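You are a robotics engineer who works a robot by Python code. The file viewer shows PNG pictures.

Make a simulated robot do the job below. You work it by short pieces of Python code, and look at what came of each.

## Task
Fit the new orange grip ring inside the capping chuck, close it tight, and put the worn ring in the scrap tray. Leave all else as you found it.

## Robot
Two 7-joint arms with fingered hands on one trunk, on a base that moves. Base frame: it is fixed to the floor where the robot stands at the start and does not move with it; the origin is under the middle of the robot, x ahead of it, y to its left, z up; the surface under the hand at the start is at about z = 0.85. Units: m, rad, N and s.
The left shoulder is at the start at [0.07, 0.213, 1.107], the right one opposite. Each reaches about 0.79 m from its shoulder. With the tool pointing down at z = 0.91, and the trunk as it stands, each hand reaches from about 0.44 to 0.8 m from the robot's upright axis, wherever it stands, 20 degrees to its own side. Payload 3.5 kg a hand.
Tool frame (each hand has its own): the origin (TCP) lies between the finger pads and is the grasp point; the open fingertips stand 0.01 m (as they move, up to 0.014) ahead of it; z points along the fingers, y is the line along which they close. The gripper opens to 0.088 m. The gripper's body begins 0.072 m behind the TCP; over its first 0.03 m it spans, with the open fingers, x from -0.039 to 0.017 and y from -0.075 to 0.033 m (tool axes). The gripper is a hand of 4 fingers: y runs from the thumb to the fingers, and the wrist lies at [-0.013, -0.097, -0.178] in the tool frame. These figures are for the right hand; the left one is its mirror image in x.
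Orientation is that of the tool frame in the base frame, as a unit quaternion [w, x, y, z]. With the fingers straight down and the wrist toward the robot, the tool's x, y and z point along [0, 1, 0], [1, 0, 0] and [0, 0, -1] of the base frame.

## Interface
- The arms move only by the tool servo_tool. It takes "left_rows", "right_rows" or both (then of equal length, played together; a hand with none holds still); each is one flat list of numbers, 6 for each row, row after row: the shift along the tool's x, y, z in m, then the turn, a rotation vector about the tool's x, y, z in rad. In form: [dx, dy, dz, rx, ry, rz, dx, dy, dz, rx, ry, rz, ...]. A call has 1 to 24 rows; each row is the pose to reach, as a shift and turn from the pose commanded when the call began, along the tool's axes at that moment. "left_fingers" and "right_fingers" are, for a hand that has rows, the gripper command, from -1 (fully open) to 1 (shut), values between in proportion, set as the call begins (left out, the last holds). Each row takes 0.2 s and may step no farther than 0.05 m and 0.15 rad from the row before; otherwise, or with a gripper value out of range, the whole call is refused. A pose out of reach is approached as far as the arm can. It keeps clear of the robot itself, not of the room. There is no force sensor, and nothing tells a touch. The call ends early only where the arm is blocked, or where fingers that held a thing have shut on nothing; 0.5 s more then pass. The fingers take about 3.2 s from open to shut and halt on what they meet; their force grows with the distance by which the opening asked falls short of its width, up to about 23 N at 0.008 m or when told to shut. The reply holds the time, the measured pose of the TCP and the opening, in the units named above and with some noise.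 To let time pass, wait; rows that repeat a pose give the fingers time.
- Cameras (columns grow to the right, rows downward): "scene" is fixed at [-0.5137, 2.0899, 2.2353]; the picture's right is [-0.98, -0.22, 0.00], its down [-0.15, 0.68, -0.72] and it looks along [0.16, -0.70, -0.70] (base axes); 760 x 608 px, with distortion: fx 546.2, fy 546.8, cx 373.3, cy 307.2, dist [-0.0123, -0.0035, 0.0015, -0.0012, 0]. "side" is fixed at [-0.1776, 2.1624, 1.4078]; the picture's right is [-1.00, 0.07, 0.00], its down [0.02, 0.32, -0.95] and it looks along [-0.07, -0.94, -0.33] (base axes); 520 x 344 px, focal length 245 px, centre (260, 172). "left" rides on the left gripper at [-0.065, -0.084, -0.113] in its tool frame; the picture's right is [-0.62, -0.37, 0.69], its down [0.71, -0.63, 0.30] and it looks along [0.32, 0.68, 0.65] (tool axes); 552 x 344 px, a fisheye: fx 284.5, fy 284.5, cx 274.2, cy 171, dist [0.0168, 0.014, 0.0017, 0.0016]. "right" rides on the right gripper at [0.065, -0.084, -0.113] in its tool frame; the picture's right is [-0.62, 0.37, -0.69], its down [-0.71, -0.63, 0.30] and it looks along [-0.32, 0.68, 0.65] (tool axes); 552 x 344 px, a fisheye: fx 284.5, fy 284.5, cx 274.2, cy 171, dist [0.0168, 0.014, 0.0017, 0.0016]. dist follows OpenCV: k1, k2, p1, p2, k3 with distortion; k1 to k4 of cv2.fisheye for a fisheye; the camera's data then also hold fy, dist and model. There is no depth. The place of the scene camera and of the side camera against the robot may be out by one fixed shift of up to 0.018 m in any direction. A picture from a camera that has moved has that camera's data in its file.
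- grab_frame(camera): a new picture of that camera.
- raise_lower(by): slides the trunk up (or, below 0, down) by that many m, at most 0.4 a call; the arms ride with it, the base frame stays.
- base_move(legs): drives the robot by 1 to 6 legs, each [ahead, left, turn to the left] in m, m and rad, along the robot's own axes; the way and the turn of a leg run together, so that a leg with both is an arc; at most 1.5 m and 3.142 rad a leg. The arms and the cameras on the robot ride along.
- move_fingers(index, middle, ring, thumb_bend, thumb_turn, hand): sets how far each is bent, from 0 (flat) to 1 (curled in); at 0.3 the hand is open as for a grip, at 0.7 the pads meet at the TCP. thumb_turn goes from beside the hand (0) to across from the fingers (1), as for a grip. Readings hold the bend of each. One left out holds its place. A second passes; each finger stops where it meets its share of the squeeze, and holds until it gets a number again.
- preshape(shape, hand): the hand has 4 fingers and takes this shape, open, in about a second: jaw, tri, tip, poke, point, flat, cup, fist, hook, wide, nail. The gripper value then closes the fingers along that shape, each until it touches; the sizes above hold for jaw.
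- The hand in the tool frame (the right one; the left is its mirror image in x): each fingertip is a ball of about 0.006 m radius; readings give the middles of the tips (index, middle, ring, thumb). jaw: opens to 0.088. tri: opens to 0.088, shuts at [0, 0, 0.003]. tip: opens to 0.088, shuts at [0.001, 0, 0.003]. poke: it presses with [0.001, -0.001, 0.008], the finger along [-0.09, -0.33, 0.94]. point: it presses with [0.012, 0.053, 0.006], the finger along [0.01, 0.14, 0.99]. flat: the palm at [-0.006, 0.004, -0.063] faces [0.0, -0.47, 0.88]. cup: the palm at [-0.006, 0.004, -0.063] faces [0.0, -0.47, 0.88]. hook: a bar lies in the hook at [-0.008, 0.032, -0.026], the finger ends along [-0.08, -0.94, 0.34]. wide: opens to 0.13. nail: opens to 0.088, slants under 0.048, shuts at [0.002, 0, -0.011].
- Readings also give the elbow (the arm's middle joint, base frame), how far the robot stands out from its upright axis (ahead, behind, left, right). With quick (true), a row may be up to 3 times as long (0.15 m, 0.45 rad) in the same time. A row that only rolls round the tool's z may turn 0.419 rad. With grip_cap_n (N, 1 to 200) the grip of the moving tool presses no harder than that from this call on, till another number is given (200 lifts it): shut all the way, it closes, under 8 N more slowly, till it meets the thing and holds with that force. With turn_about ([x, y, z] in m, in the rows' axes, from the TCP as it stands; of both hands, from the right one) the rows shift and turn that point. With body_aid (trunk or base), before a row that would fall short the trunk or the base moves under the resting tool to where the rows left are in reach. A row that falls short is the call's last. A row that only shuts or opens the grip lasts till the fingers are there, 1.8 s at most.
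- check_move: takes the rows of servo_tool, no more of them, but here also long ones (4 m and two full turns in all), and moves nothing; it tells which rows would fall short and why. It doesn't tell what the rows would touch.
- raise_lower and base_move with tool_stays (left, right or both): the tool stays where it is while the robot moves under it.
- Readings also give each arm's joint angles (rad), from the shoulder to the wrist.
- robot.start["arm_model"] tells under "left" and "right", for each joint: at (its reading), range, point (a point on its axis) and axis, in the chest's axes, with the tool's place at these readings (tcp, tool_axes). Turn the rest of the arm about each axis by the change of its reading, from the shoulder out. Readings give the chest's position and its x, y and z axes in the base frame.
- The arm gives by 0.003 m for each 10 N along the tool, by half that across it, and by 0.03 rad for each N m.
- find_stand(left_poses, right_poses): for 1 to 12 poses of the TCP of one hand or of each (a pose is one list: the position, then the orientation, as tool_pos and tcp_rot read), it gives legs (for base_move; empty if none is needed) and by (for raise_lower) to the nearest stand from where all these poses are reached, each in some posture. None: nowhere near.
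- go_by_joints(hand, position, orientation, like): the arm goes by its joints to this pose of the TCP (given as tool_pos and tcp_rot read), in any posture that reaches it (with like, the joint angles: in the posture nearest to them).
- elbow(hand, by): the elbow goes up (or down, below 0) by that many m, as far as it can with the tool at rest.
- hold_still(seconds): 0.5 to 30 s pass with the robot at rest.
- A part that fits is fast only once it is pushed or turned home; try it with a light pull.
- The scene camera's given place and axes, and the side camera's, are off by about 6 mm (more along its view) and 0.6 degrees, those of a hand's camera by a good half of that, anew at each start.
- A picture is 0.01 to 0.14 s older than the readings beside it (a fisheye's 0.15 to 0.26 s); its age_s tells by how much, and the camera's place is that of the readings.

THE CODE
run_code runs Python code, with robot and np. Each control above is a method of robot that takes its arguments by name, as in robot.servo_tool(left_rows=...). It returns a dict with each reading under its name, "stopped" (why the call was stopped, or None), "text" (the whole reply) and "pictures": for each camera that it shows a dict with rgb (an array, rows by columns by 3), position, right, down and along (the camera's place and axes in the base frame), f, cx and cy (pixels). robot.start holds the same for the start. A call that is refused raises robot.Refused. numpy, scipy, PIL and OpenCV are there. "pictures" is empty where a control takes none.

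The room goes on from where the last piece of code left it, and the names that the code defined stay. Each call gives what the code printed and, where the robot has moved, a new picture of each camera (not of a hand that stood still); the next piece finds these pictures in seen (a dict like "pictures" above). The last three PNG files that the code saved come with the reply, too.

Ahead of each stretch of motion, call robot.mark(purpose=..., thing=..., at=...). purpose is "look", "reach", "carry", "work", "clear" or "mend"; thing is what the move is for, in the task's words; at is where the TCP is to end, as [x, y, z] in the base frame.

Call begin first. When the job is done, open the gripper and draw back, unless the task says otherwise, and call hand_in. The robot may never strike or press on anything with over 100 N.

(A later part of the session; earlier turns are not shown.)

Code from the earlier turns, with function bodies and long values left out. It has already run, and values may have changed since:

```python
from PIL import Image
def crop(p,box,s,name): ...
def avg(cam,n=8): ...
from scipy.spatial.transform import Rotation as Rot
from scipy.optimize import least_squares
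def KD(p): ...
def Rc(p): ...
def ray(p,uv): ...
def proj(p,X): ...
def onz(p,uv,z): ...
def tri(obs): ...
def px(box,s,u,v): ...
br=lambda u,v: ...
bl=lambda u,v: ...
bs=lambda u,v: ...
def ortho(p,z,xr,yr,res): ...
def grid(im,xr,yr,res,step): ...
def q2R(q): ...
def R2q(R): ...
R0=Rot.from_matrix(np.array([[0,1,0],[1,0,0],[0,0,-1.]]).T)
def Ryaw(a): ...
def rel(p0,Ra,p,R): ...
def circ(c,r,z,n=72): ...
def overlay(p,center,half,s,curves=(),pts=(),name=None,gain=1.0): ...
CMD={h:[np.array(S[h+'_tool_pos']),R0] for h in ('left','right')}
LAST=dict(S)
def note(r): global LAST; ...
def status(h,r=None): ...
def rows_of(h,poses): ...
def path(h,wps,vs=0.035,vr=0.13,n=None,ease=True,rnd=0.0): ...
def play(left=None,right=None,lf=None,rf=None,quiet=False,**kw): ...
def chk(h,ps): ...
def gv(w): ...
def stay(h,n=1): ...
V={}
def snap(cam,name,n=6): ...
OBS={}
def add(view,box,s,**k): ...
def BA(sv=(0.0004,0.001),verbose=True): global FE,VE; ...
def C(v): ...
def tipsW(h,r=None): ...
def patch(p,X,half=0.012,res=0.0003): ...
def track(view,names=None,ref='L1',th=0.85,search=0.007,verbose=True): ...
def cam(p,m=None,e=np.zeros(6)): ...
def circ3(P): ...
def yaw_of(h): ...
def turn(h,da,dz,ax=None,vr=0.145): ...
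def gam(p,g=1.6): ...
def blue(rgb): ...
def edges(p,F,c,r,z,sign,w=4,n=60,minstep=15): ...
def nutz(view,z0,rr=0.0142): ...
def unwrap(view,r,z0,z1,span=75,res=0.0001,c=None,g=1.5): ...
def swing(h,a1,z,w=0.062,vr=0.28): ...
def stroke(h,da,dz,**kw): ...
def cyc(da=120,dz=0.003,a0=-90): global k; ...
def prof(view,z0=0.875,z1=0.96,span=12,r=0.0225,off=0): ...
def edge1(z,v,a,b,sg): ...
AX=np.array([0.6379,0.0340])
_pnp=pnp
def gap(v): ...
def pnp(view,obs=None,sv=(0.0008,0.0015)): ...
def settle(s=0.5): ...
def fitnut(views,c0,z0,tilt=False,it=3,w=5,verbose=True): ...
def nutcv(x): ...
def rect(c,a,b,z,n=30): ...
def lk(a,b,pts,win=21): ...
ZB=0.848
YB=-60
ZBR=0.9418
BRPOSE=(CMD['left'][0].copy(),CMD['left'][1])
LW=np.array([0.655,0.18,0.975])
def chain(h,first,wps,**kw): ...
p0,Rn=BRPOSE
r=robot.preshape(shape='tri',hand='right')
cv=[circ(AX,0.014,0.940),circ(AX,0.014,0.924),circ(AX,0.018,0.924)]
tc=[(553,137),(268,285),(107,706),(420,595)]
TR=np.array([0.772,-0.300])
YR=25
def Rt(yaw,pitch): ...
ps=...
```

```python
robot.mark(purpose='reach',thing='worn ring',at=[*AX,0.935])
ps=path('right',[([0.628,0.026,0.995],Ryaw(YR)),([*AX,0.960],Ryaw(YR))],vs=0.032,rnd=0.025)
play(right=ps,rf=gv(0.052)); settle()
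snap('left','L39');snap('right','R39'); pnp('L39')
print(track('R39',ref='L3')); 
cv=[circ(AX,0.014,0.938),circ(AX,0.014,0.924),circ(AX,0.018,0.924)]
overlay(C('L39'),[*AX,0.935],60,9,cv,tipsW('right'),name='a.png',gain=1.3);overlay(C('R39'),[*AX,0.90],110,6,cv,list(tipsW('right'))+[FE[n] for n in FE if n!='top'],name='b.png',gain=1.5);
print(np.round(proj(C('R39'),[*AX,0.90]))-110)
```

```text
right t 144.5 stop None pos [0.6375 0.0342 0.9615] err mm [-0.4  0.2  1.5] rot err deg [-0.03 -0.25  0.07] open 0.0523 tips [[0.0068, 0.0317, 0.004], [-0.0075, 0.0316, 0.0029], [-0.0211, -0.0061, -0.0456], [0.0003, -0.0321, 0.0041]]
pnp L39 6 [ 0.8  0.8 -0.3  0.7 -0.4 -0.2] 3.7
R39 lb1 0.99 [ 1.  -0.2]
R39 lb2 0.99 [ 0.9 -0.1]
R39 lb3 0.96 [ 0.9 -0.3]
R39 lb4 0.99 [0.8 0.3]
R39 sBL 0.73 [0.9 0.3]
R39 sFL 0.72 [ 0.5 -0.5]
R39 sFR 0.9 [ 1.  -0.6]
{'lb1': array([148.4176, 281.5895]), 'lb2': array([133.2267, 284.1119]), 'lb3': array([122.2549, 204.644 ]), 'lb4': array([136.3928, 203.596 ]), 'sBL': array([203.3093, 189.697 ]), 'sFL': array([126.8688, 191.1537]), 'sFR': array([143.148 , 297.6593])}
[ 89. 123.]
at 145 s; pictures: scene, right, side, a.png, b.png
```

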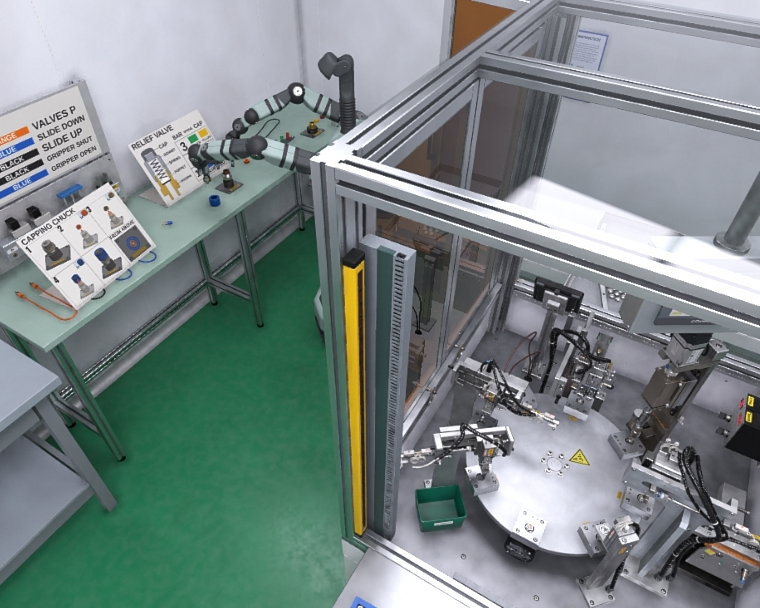

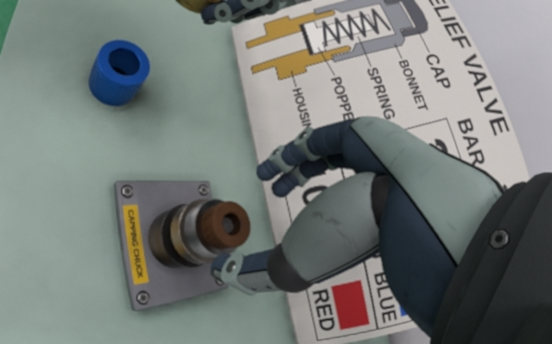

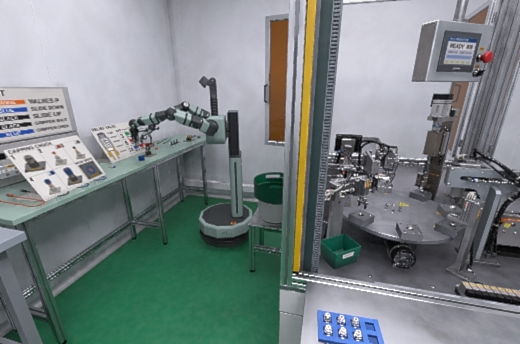

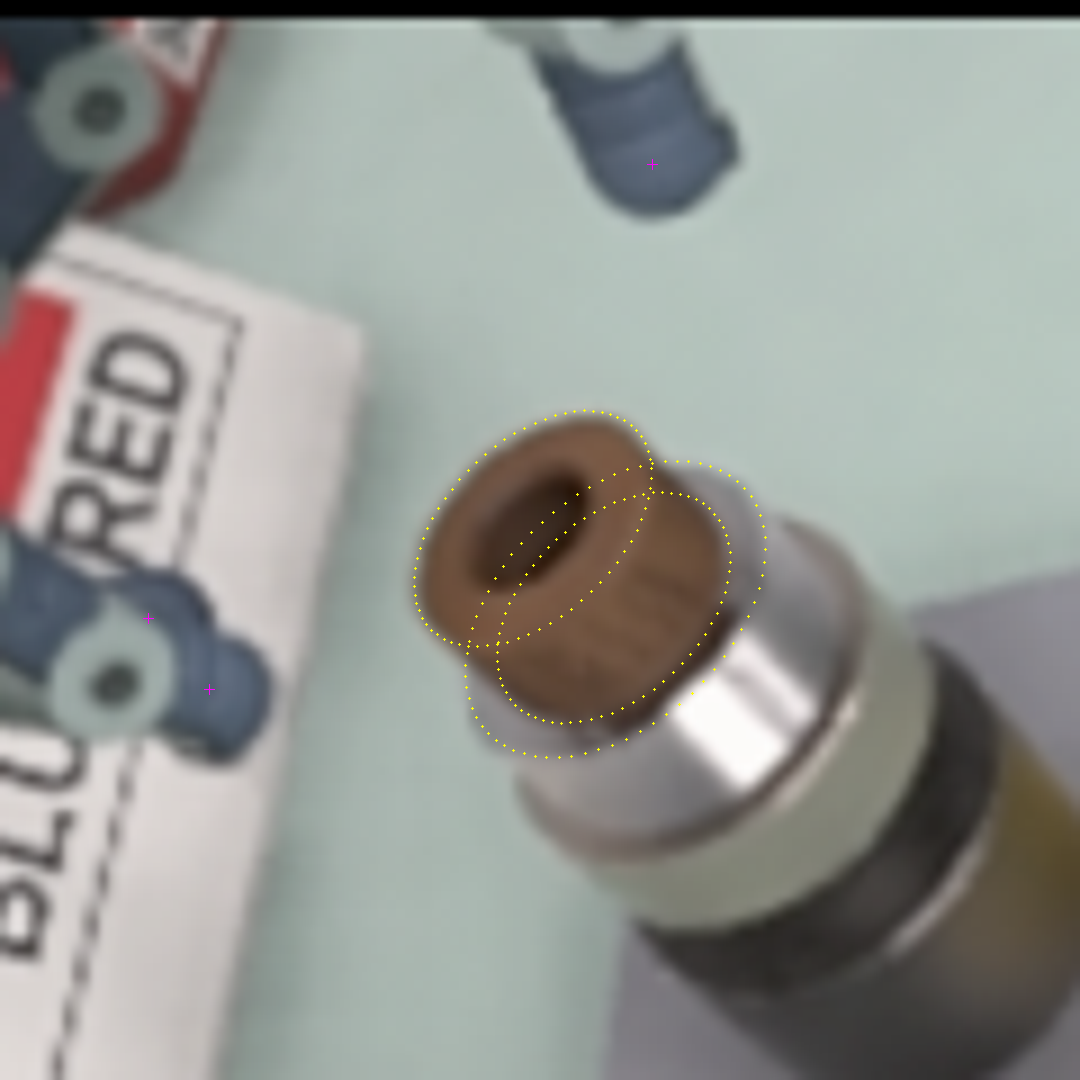

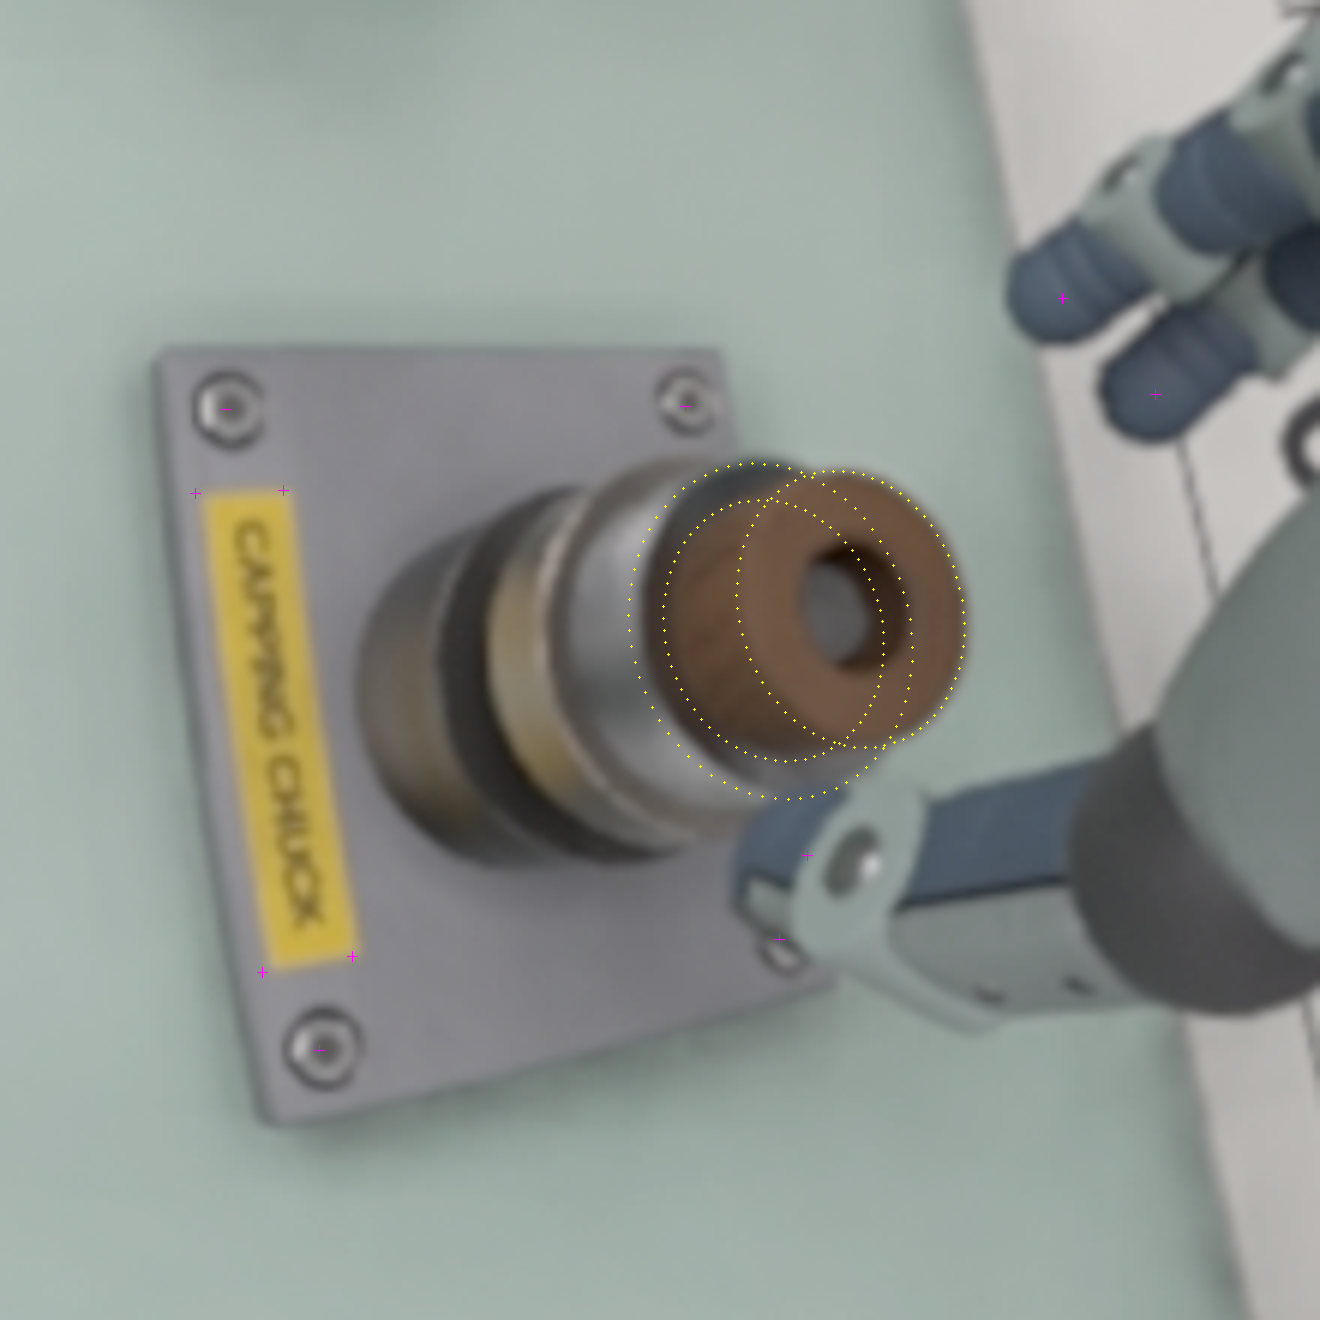

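```python
def pnp(view,obs=None,sv=(0.0008,0.0015),ref=None):
    if obs is None:
        ya=np.degrees((V[view]['tR']*R0.inv()).as_rotvec()[2])
        ref=ref or ('R39' if V[view]['hand']=='right' else ('L4' if ya>-20 else 'L3'))
        VE.pop(view,None) if view!=ref else None
        obs=track(view,ref=ref,verbose=False)
        if len(obs)>=3:
            d={n:onz(C(view),obs[n],FE[n][2])-FE[n] for n in obs}; m=np.median(list(d.values()),axis=0)
            obs={n:obs[n] for n in obs if np.linalg.norm(d[n]-m)<0.0012}
    return _pnp(view,obs,sv)
OBS['R39']=track('R39',ref='L3',verbose=False); OBS['L39']=track('L39',ref='L3',verbose=False); OBS['L35']=track('L35',ref='L3',verbose=False)
add('L35',(220,0),9,ring=(1009,458))
BA(sv=(0.001,0.0015))
ZW=0.9345; PW=np.array([0.6383,0.0342,ZW])
robot.mark(purpose='reach',thing='worn ring',at=PW.tolist())
play(right=path('right',[(PW,Ryaw(YR))],vs=0.01),rf=gv(0.042))
snap('right','R40');pnp('R40')
play(right=stay('right'),rf=1,grip_cap_n=14); print(circ3(tipsW('right')[[0,1,3]]))
snap('left','L41');snap('right','R41'); pnp('L41');pnp('R41')
overlay(C('L41'),[*AX,0.935],50,10,cv,tipsW('right'),name='a.png',gain=1.3);overlay(C('R41'),[*AX,0.93],70,8,cv,tipsW('right'),name='b.png',gain=1.5);
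```

```text
chi2 151.0002458276371 224
{'left': array([ 0.0017, -0.0002, -0.0003, -0.0012, -0.0058, -0.0025]), 'right': array([-0.0037, -0.0007,  0.0003, -0.0021, -0.0038,  0.0037])}
lb1 [0.6012 0.0141 0.8567] [0.3 0.4 2. ]
lb2 [0.5895 0.0179 0.8565] [0.3 0.4 2. ]
lb3 [0.608  0.0757 0.8567] [0.3 0.3 2. ]
lb4 [0.6196 0.0721 0.8567] [0.3 0.3 2. ]
ring [ 0.648  -0.2015  0.8628] [0.9 1.2 2.2]
sBL [0.685  0.0621 0.8571] [0.4 0.4 2. ]
sBR [ 0.6601 -0.0156  0.8572] [0.4 0.4 2. ]
sFL [0.6162 0.0845 0.8571] [0.3 0.3 2. ]
sFR [0.5912 0.0058 0.8571] [0.4 0.4 2. ]
top [0.6378 0.0348 0.9502] [0.5 0.5 1.9]
L1 [ 0.8 -0.3 -0.3 -0.2 -0.2 -0.1]
R1 [ 0.1 -0.7  0.1 -0.5 -0.4  0.1]
L0 [ 0.3  0.3 -0.2  0.1  0.2  1.1]
L2 [ 0.  -0.3 -0.3 -0.1  0.2  0.9]
L3 [-0.2  0.4 -0.1  0.   0.1  0.7]
L4 [ 0.1  0.5 -0.   0.3  0.6 -2.8]
L31 [-0.3  1.5 -0.3  0.2 -0.1 -0.5]
L32 [-0.2 -0.9  1.  -0.3 -0.7 -1.2]
L33 [ 0.  -0.8  0.5 -0.1 -0.5 -0.9]
L10 [ 0.2  0.7  0.3 -0.   0.3  0.9]
L16 [-0.5 -0.5  0.  -0.1  0.2  0.7]
L22 [-0.5  0.2 -0.6  0.1  0.1  0.1]
L26 [-0.2 -0.2 -0.1 -0.1  0.3  1. ]
L11 [ 0.3  1.2  0.4  0.3  0.2 -1.1]
L21 [ 0.5  0.5  1.   0.1  0.3 -1.5]
L30 [-0.5 -2.2 -0.3 -0.6 -0.3  2.2]
R39 [-0.2  0.  -0.2  0.1  0.1 -0.5]
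L39 [ 0.6  0.6 -0.3  0.4 -0.3 -0.2]
L35 [-0.2 -0.1 -0.5  0.5  0.5  1. ]
right t 146.3 stop None pos [0.6346 0.0351 0.9348] err mm [-3.7  0.9  0.3] rot err deg [-0.12 -0.19  0.07] open 0.0416 tips [[0.0069, 0.0273, 0.0037], [-0.0075, 0.0276, 0.0031], [-0.0211, -0.0061, -0.0456], [0.0001, -0.0281, 0.0017]]
pnp R40 7 [ 1.7 -0.1 -0.1  0.2 -0.2 -0.2] 16.6
right t 148.0 stop None pos [0.6362 0.036  0.9341] err mm [-2.1  1.8 -0.4] rot err deg [-0.12 -0.19  0.07] open 0.0199 tips [[0.0077, 0.015, 0.0032], [-0.0071, 0.0158, 0.0027], [-0.0212, -0.0055, -0.0504], [0.0005, -0.0172, 0.0017]]
(array([0.6364, 0.0355]), np.float64(0.01716895926217303))
pnp L41 7 [-0.4 -0.1  0.   0.2  0.2 -0.7] 3.3
pnp R41 8 [ 1.3 -1.  -0.3  0.6  0.1  0.1] 25.5
at 148 s; pictures: scene, right, side, a.png, b.png
```

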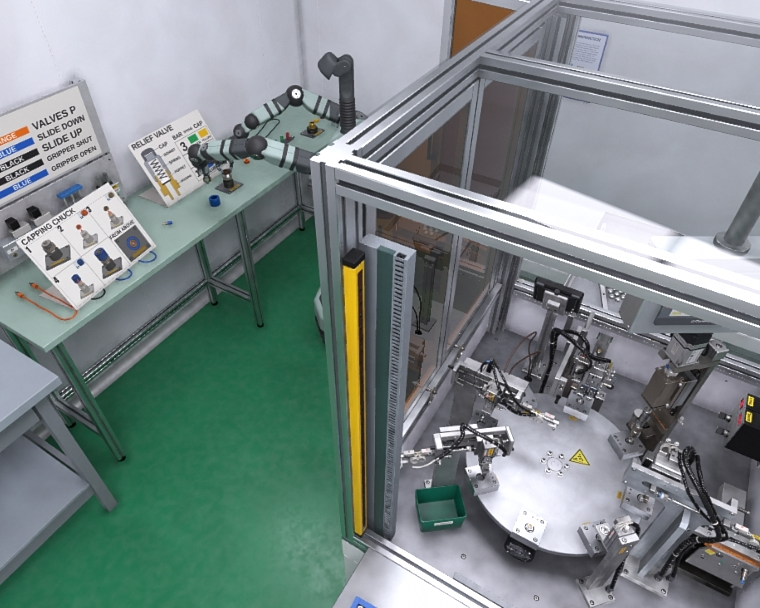

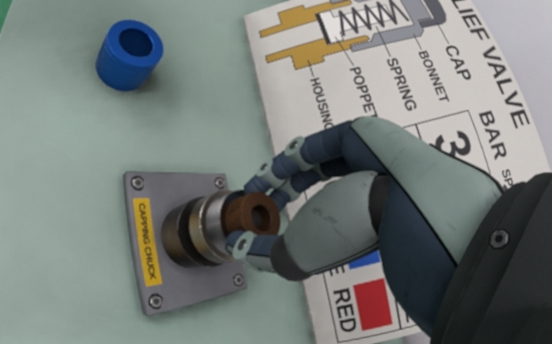

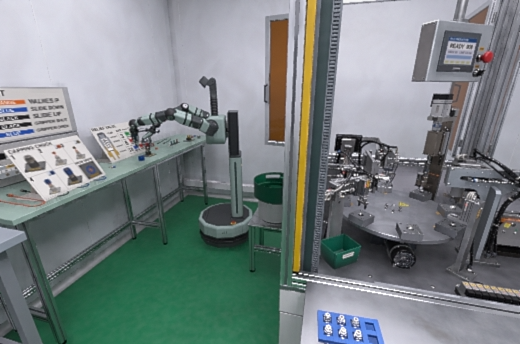

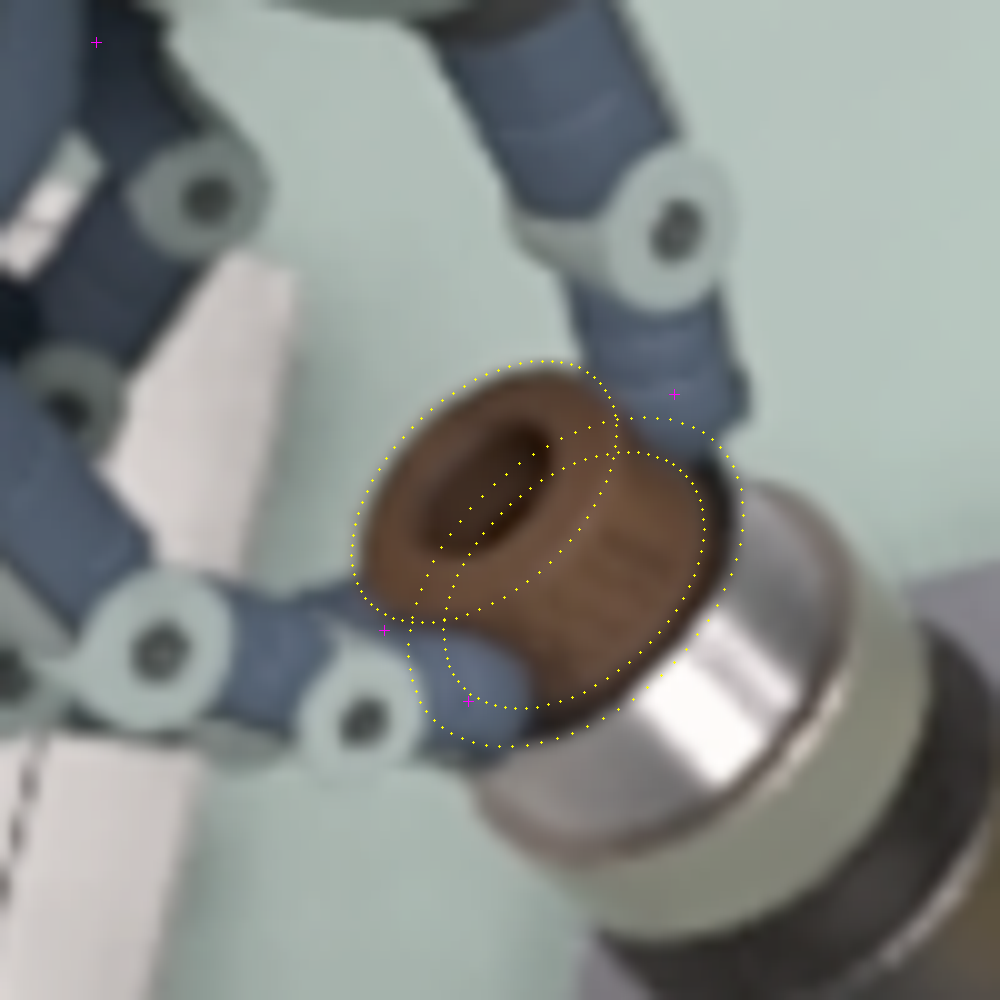

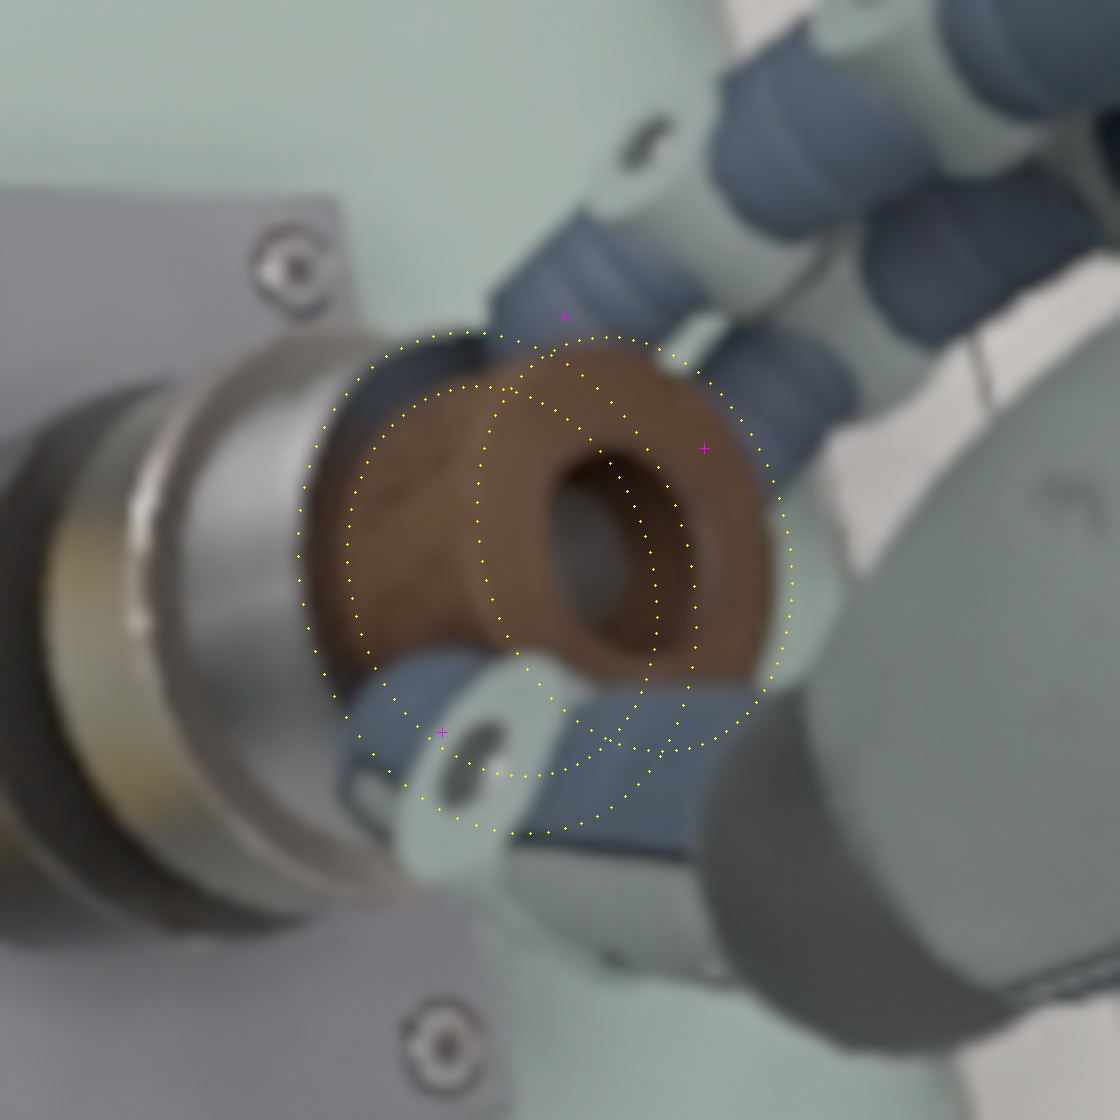

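```python
RTR=Rt(5,10)
TRp=np.array([0.768,-0.299])
robot.mark(purpose='carry',thing='worn ring',at=[*TRp,0.864])
p0,Rn=CMD['right'][0].copy(),CMD['right'][1]
ps=chain('right',[(p0+[0,0,z],Rn) for z in (0.002,0.005,0.009,0.014,0.021)],[(p0+[0,-0.006,0.036],Rn),([0.645,-0.20,0.965],Ryaw(14)),([0.76,-0.292,0.93],RTR),([*TRp,0.90],RTR)],vs=0.032,rnd=0.025)
print(len(ps)); chk('right',ps)
play(right=ps); settle()
snap('left','L42');snap('right','R42'); pnp('L42')
cv=[circ(AX,0.006,0.932),circ(AX,0.018,0.924)]
overlay(C('L42'),[*AX,0.925],35,15,cv,name='a.png',gain=1.2)
def trayc(z,a=0.0425,b=0.054): return rect(TR,a,b,z,20)
overlay(C('R42'),[*TR,0.87],130,5,[trayc(0.878),trayc(0.85)],name='b.png',gain=1.3);
```

```text
20
every row is in reach
right fingertips at the last pose, as now bent (base frame): [[0.78, -0.289, 0.9], [0.783, -0.304, 0.901], [0.753, -0.319, 0.95], [0.749, -0.3, 0.896]]
right t 153.1 stop None pos [ 0.7651 -0.2981  0.9001] err mm [-2.9  0.9  0.1] rot err deg [0.09 0.06 0.21] open 0.0184 tips [[0.0076, 0.0146, 0.0042], [-0.0071, 0.0158, 0.0027], [-0.0205, -0.0046, -0.0546], [0.0015, -0.0167, 0.0021]]
pnp L42 6 [ 0.3  1.4 -0.8  0.9 -0.3 -0.3] 6.0
at 154 s; pictures: scene, right, side, a.png, b.png
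```

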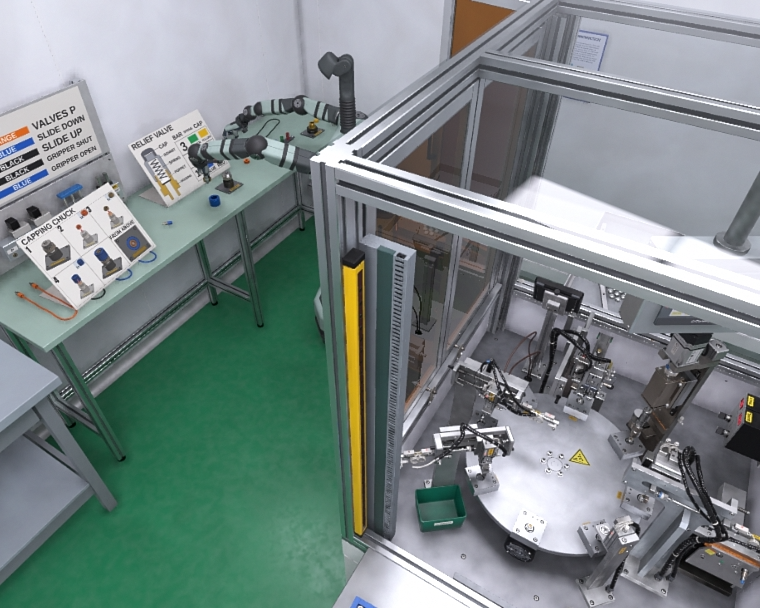

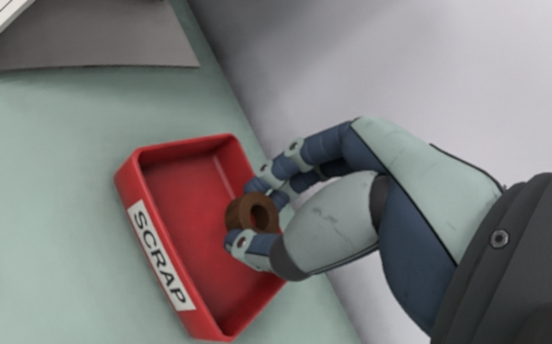

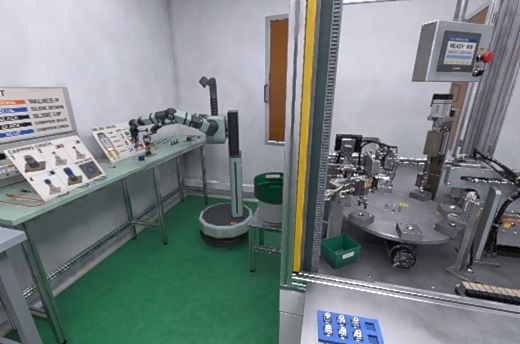

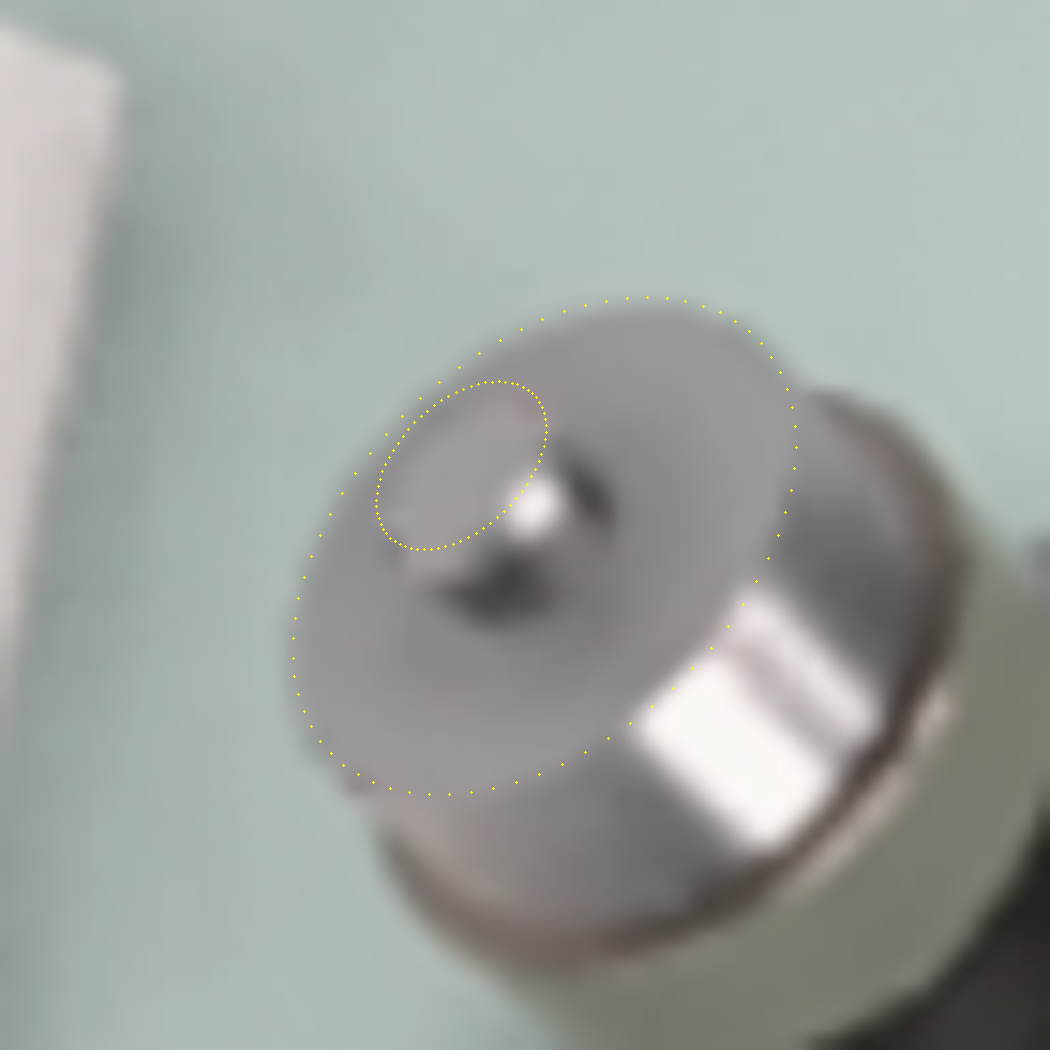

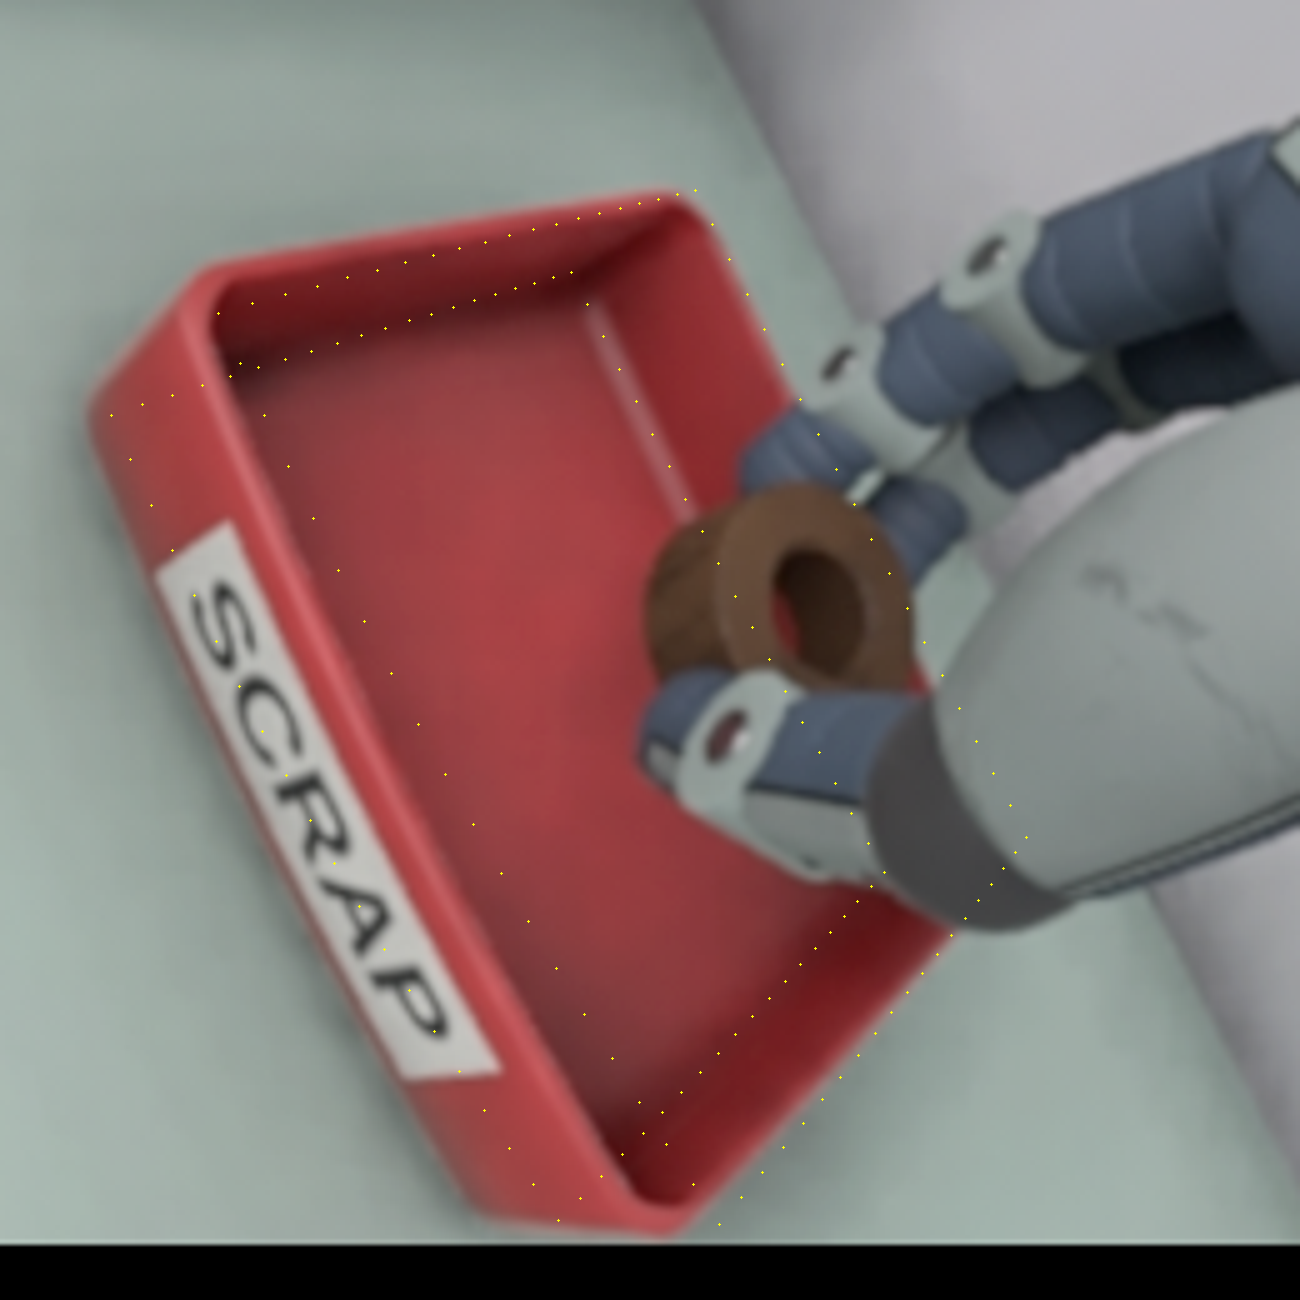

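```python
TP=np.array([0.772,-0.298,0.866])
ps=path('right',[(TP,RTR)],vs=0.012); chk('right',ps)
robot.mark(purpose='carry',thing='worn ring',at=TP.tolist())
r=play(right=ps)
if not r['stopped']:
    robot.mark(purpose='clear',thing='worn ring',at=TP.tolist())
    play(right=stay('right'),rf=gv(0.038))
    snap('right','R43'); crop(V['R43'],(80,60,380,344),3.5,'a.png')
```

```text
every row is in reach
right fingertips at the last pose, as now bent (base frame): [[0.784, -0.288, 0.865], [0.786, -0.303, 0.867], [0.758, -0.318, 0.921], [0.753, -0.298, 0.862]]
right t 155.2 stop None pos [ 0.7706 -0.2988  0.8669] err mm [-1.4 -0.8  0.9] rot err deg [0.09 0.06 0.21] open 0.0184 tips [[0.0073, 0.0155, 0.0046], [-0.0079, 0.0157, 0.004], [-0.0205, -0.0046, -0.0546], [-0.0009, -0.0166, 0.0023]]
right t 156.7 stop None pos [ 0.7693 -0.296   0.8688] err mm [-2.7  2.   2.8] rot err deg [0.09 0.06 0.21] open 0.0392 tips [[0.0076, 0.025, 0.0035], [-0.0065, 0.0245, 0.0033], [-0.0209, -0.0065, -0.047], [-0.0002, -0.0276, 0.002]]
at 157 s; pictures: scene, right, side, a.png
```

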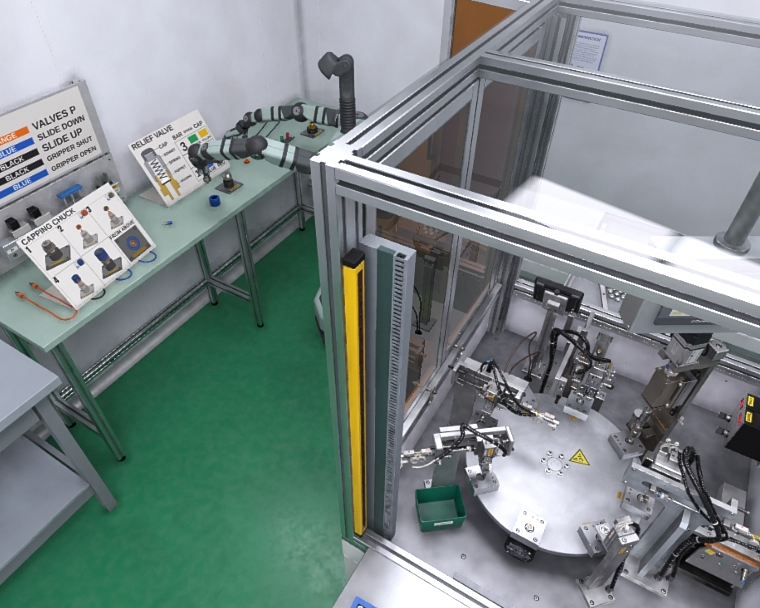

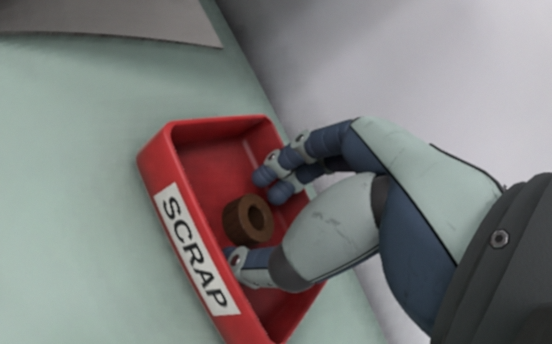

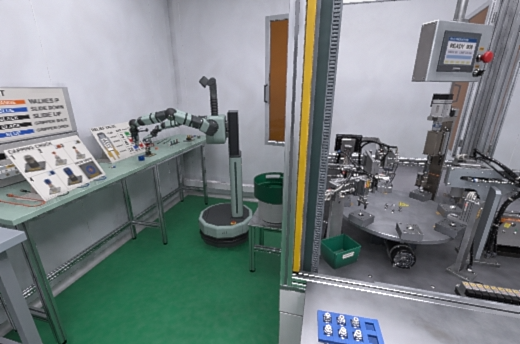

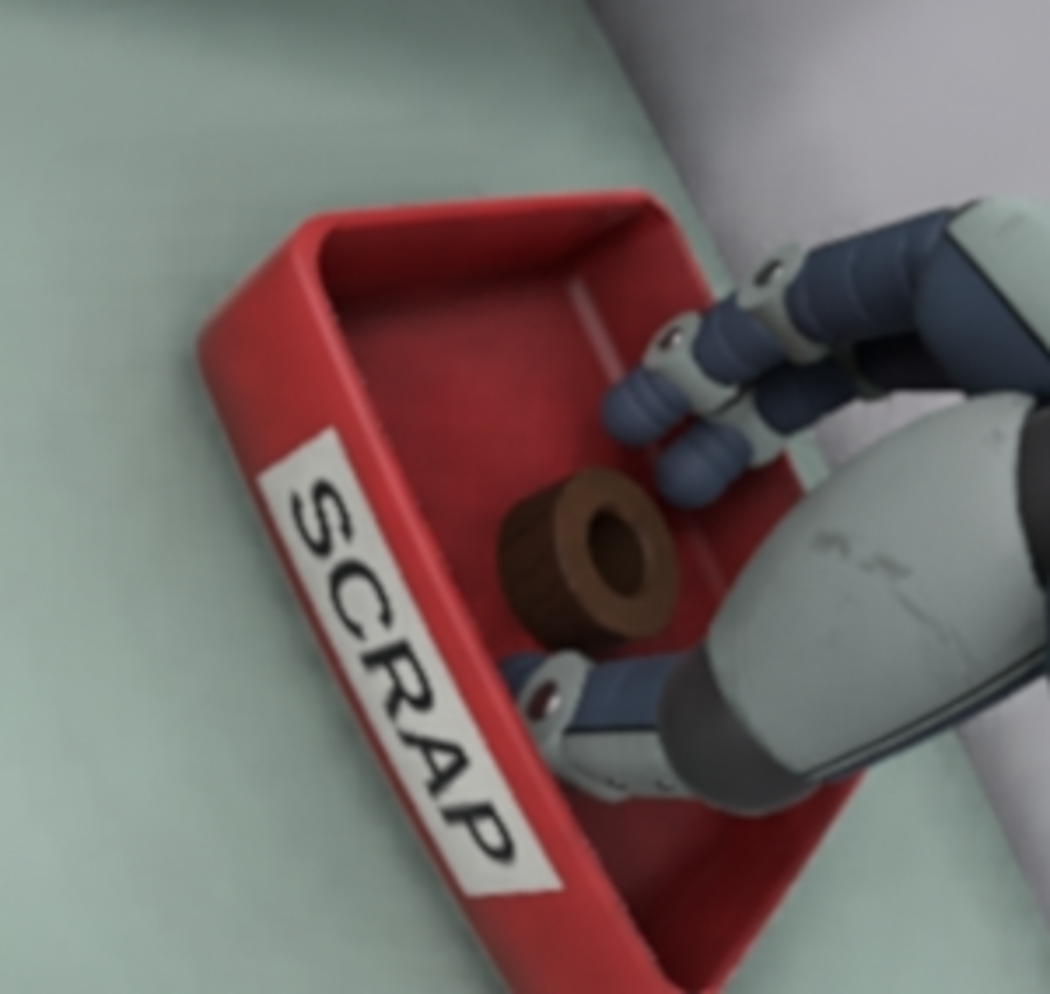

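```python
NR=FE['ring'][:2].copy(); OFR=np.array([0.0015,-0.0007])
robot.mark(purpose='reach',thing='new orange grip ring',at=[*NR,0.8595])
ps=chain('right',[(TP+[0,0,0.008],RTR),(TP+[-0.001,0,0.026],RTR)],[(TP+[-0.006,0.004,0.052],RTR),([0.66,-0.21,0.92],Ryaw(YR)),([*(NR+OFR),0.882],Ryaw(YR))],vs=0.028,rnd=0.018)
print(np.array([p for p,_ in ps]))
play(right=ps); settle()
snap('right','R44')
def orange(rgb): rgb=rgb.astype(np.float32); return rgb[...,0]-rgb[...,2]
RO,RI,HR=0.0139,0.0068,0.014
def fitring(views,c0,tilt=False,it=3,w=4,free=False,verbose=True):
    x=np.array([*c0,0,0,RO,RI,HR])
    for j in range(it):
        data=[]
        for v in views:
            p=C(v) if isinstance(v,str) else v; rgb=p['rgb'].astype(np.float32); az=np.arctan2(*(p['position'][:2]-x[:2])[::-1])
            Fo=rgb[...,0]-rgb[...,2]
            for kind,F,sg,side,lim in ((0,rgb[...,0].copy(),1,0,-1.1),(1,Fo,-1,np.pi,0.1),(2,Fo,-1,0,0.2)):
                r_=x[6] if kind==0 else x[5]; dz=-x[7] if kind==2 else 0
                E=edges(p,F,x[:2]+x[3:5]*dz,r_,x[2]+dz,sg,w=w+(3 if j==0 else 0),minstep=30); E=E[np.cos(E[:,0]-az-side)>lim]
                if len(E): data.append((p,E,kind))
        def f(x):
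            o=[]; n=np.array([x[3],x[4],1]);n/=np.linalg.norm(n)
            for p,E,kind in data:
                r_=x[6] if kind==0 else x[5]; dz=-x[7] if kind==2 else 0
                cc=x[:3]+n*dz; d=ray(p,E[:,1:]); X=p['position']+d*((cc-p['position'])@n/(d@n))[:,None]
                o+=list(np.linalg.norm(X-cc,axis=1)-r_)
            return np.r_[o,x[3:5]*(0.002 if tilt else 1),(x[5:]-[RO,RI,HR])*(0.01 if free else 30)]
        s=least_squares(f,x,loss='soft_l1',f_scale=0.0001,x_scale=[1e-3]*3+[1e-2]*2+[1e-3]*3); x=s.x
    if verbose: print('ring',x,'n',len(s.fun),'med %.5f'%np.median(abs(s.fun)))
    return x
def circn(c,r,t,dz=0,n=60):
    nn=np.array([*t,1.]);nn/=np.linalg.norm(nn); a=np.cross([0,1,0],nn);a/=np.linalg.norm(a);b=np.cross(nn,a); u=np.linspace(0,2*np.pi,n)[:,None]
    return np.array(c)+nn*dz+r*(a*np.cos(u)+b*np.sin(u))
def ringcv(x): return [circn(x[:3],x[5],x[3:5]),circn(x[:3],x[6],x[3:5],n=30),circn(x[:3],x[5],x[3:5],-x[7])]
x=fitring(['R44','L35','L1','L0','R1'],FE['ring'],free=True)
x1=fitring(['R44'],FE['ring'])
overlay(C('R44'),FE['ring'],70,8,ringcv(x),tipsW('right'),name='a.png',gain=1.2);
```

```text
[[ 0.772  -0.298   0.874 ]
 [ 0.771  -0.298   0.892 ]
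 [ 0.7686 -0.2961  0.9043]
 [ 0.7567 -0.2866  0.9172]
 [ 0.7375 -0.2714  0.9185]
 [ 0.7177 -0.2557  0.9189]
 [ 0.6978 -0.24    0.9193]
 [ 0.678  -0.2243  0.9197]
 [ 0.6615 -0.2113  0.914 ]
 [ 0.6528 -0.2047  0.894 ]
 [ 0.6495 -0.2022  0.882 ]]
right t 160.1 stop None pos [ 0.6466 -0.2016  0.8827] err mm [-2.9  0.6  0.7] rot err deg [-0.12 -0.19 -0.09] open 0.0375 tips [[0.0076, 0.025, 0.0035], [-0.0065, 0.0245, 0.0033], [-0.0207, -0.0061, -0.0477], [-0.0001, -0.026, 0.0033]]
ring [ 0.6476 -0.2015  0.8635 -0.      0.0001  0.0137  0.0064  0.0123] n 497 med 0.00038
ring [ 0.647  -0.2023  0.8599 -0.      0.      0.0139  0.0068  0.014 ] n 116 med 0.00031
at 161 s; pictures: scene, right, side, a.png
```

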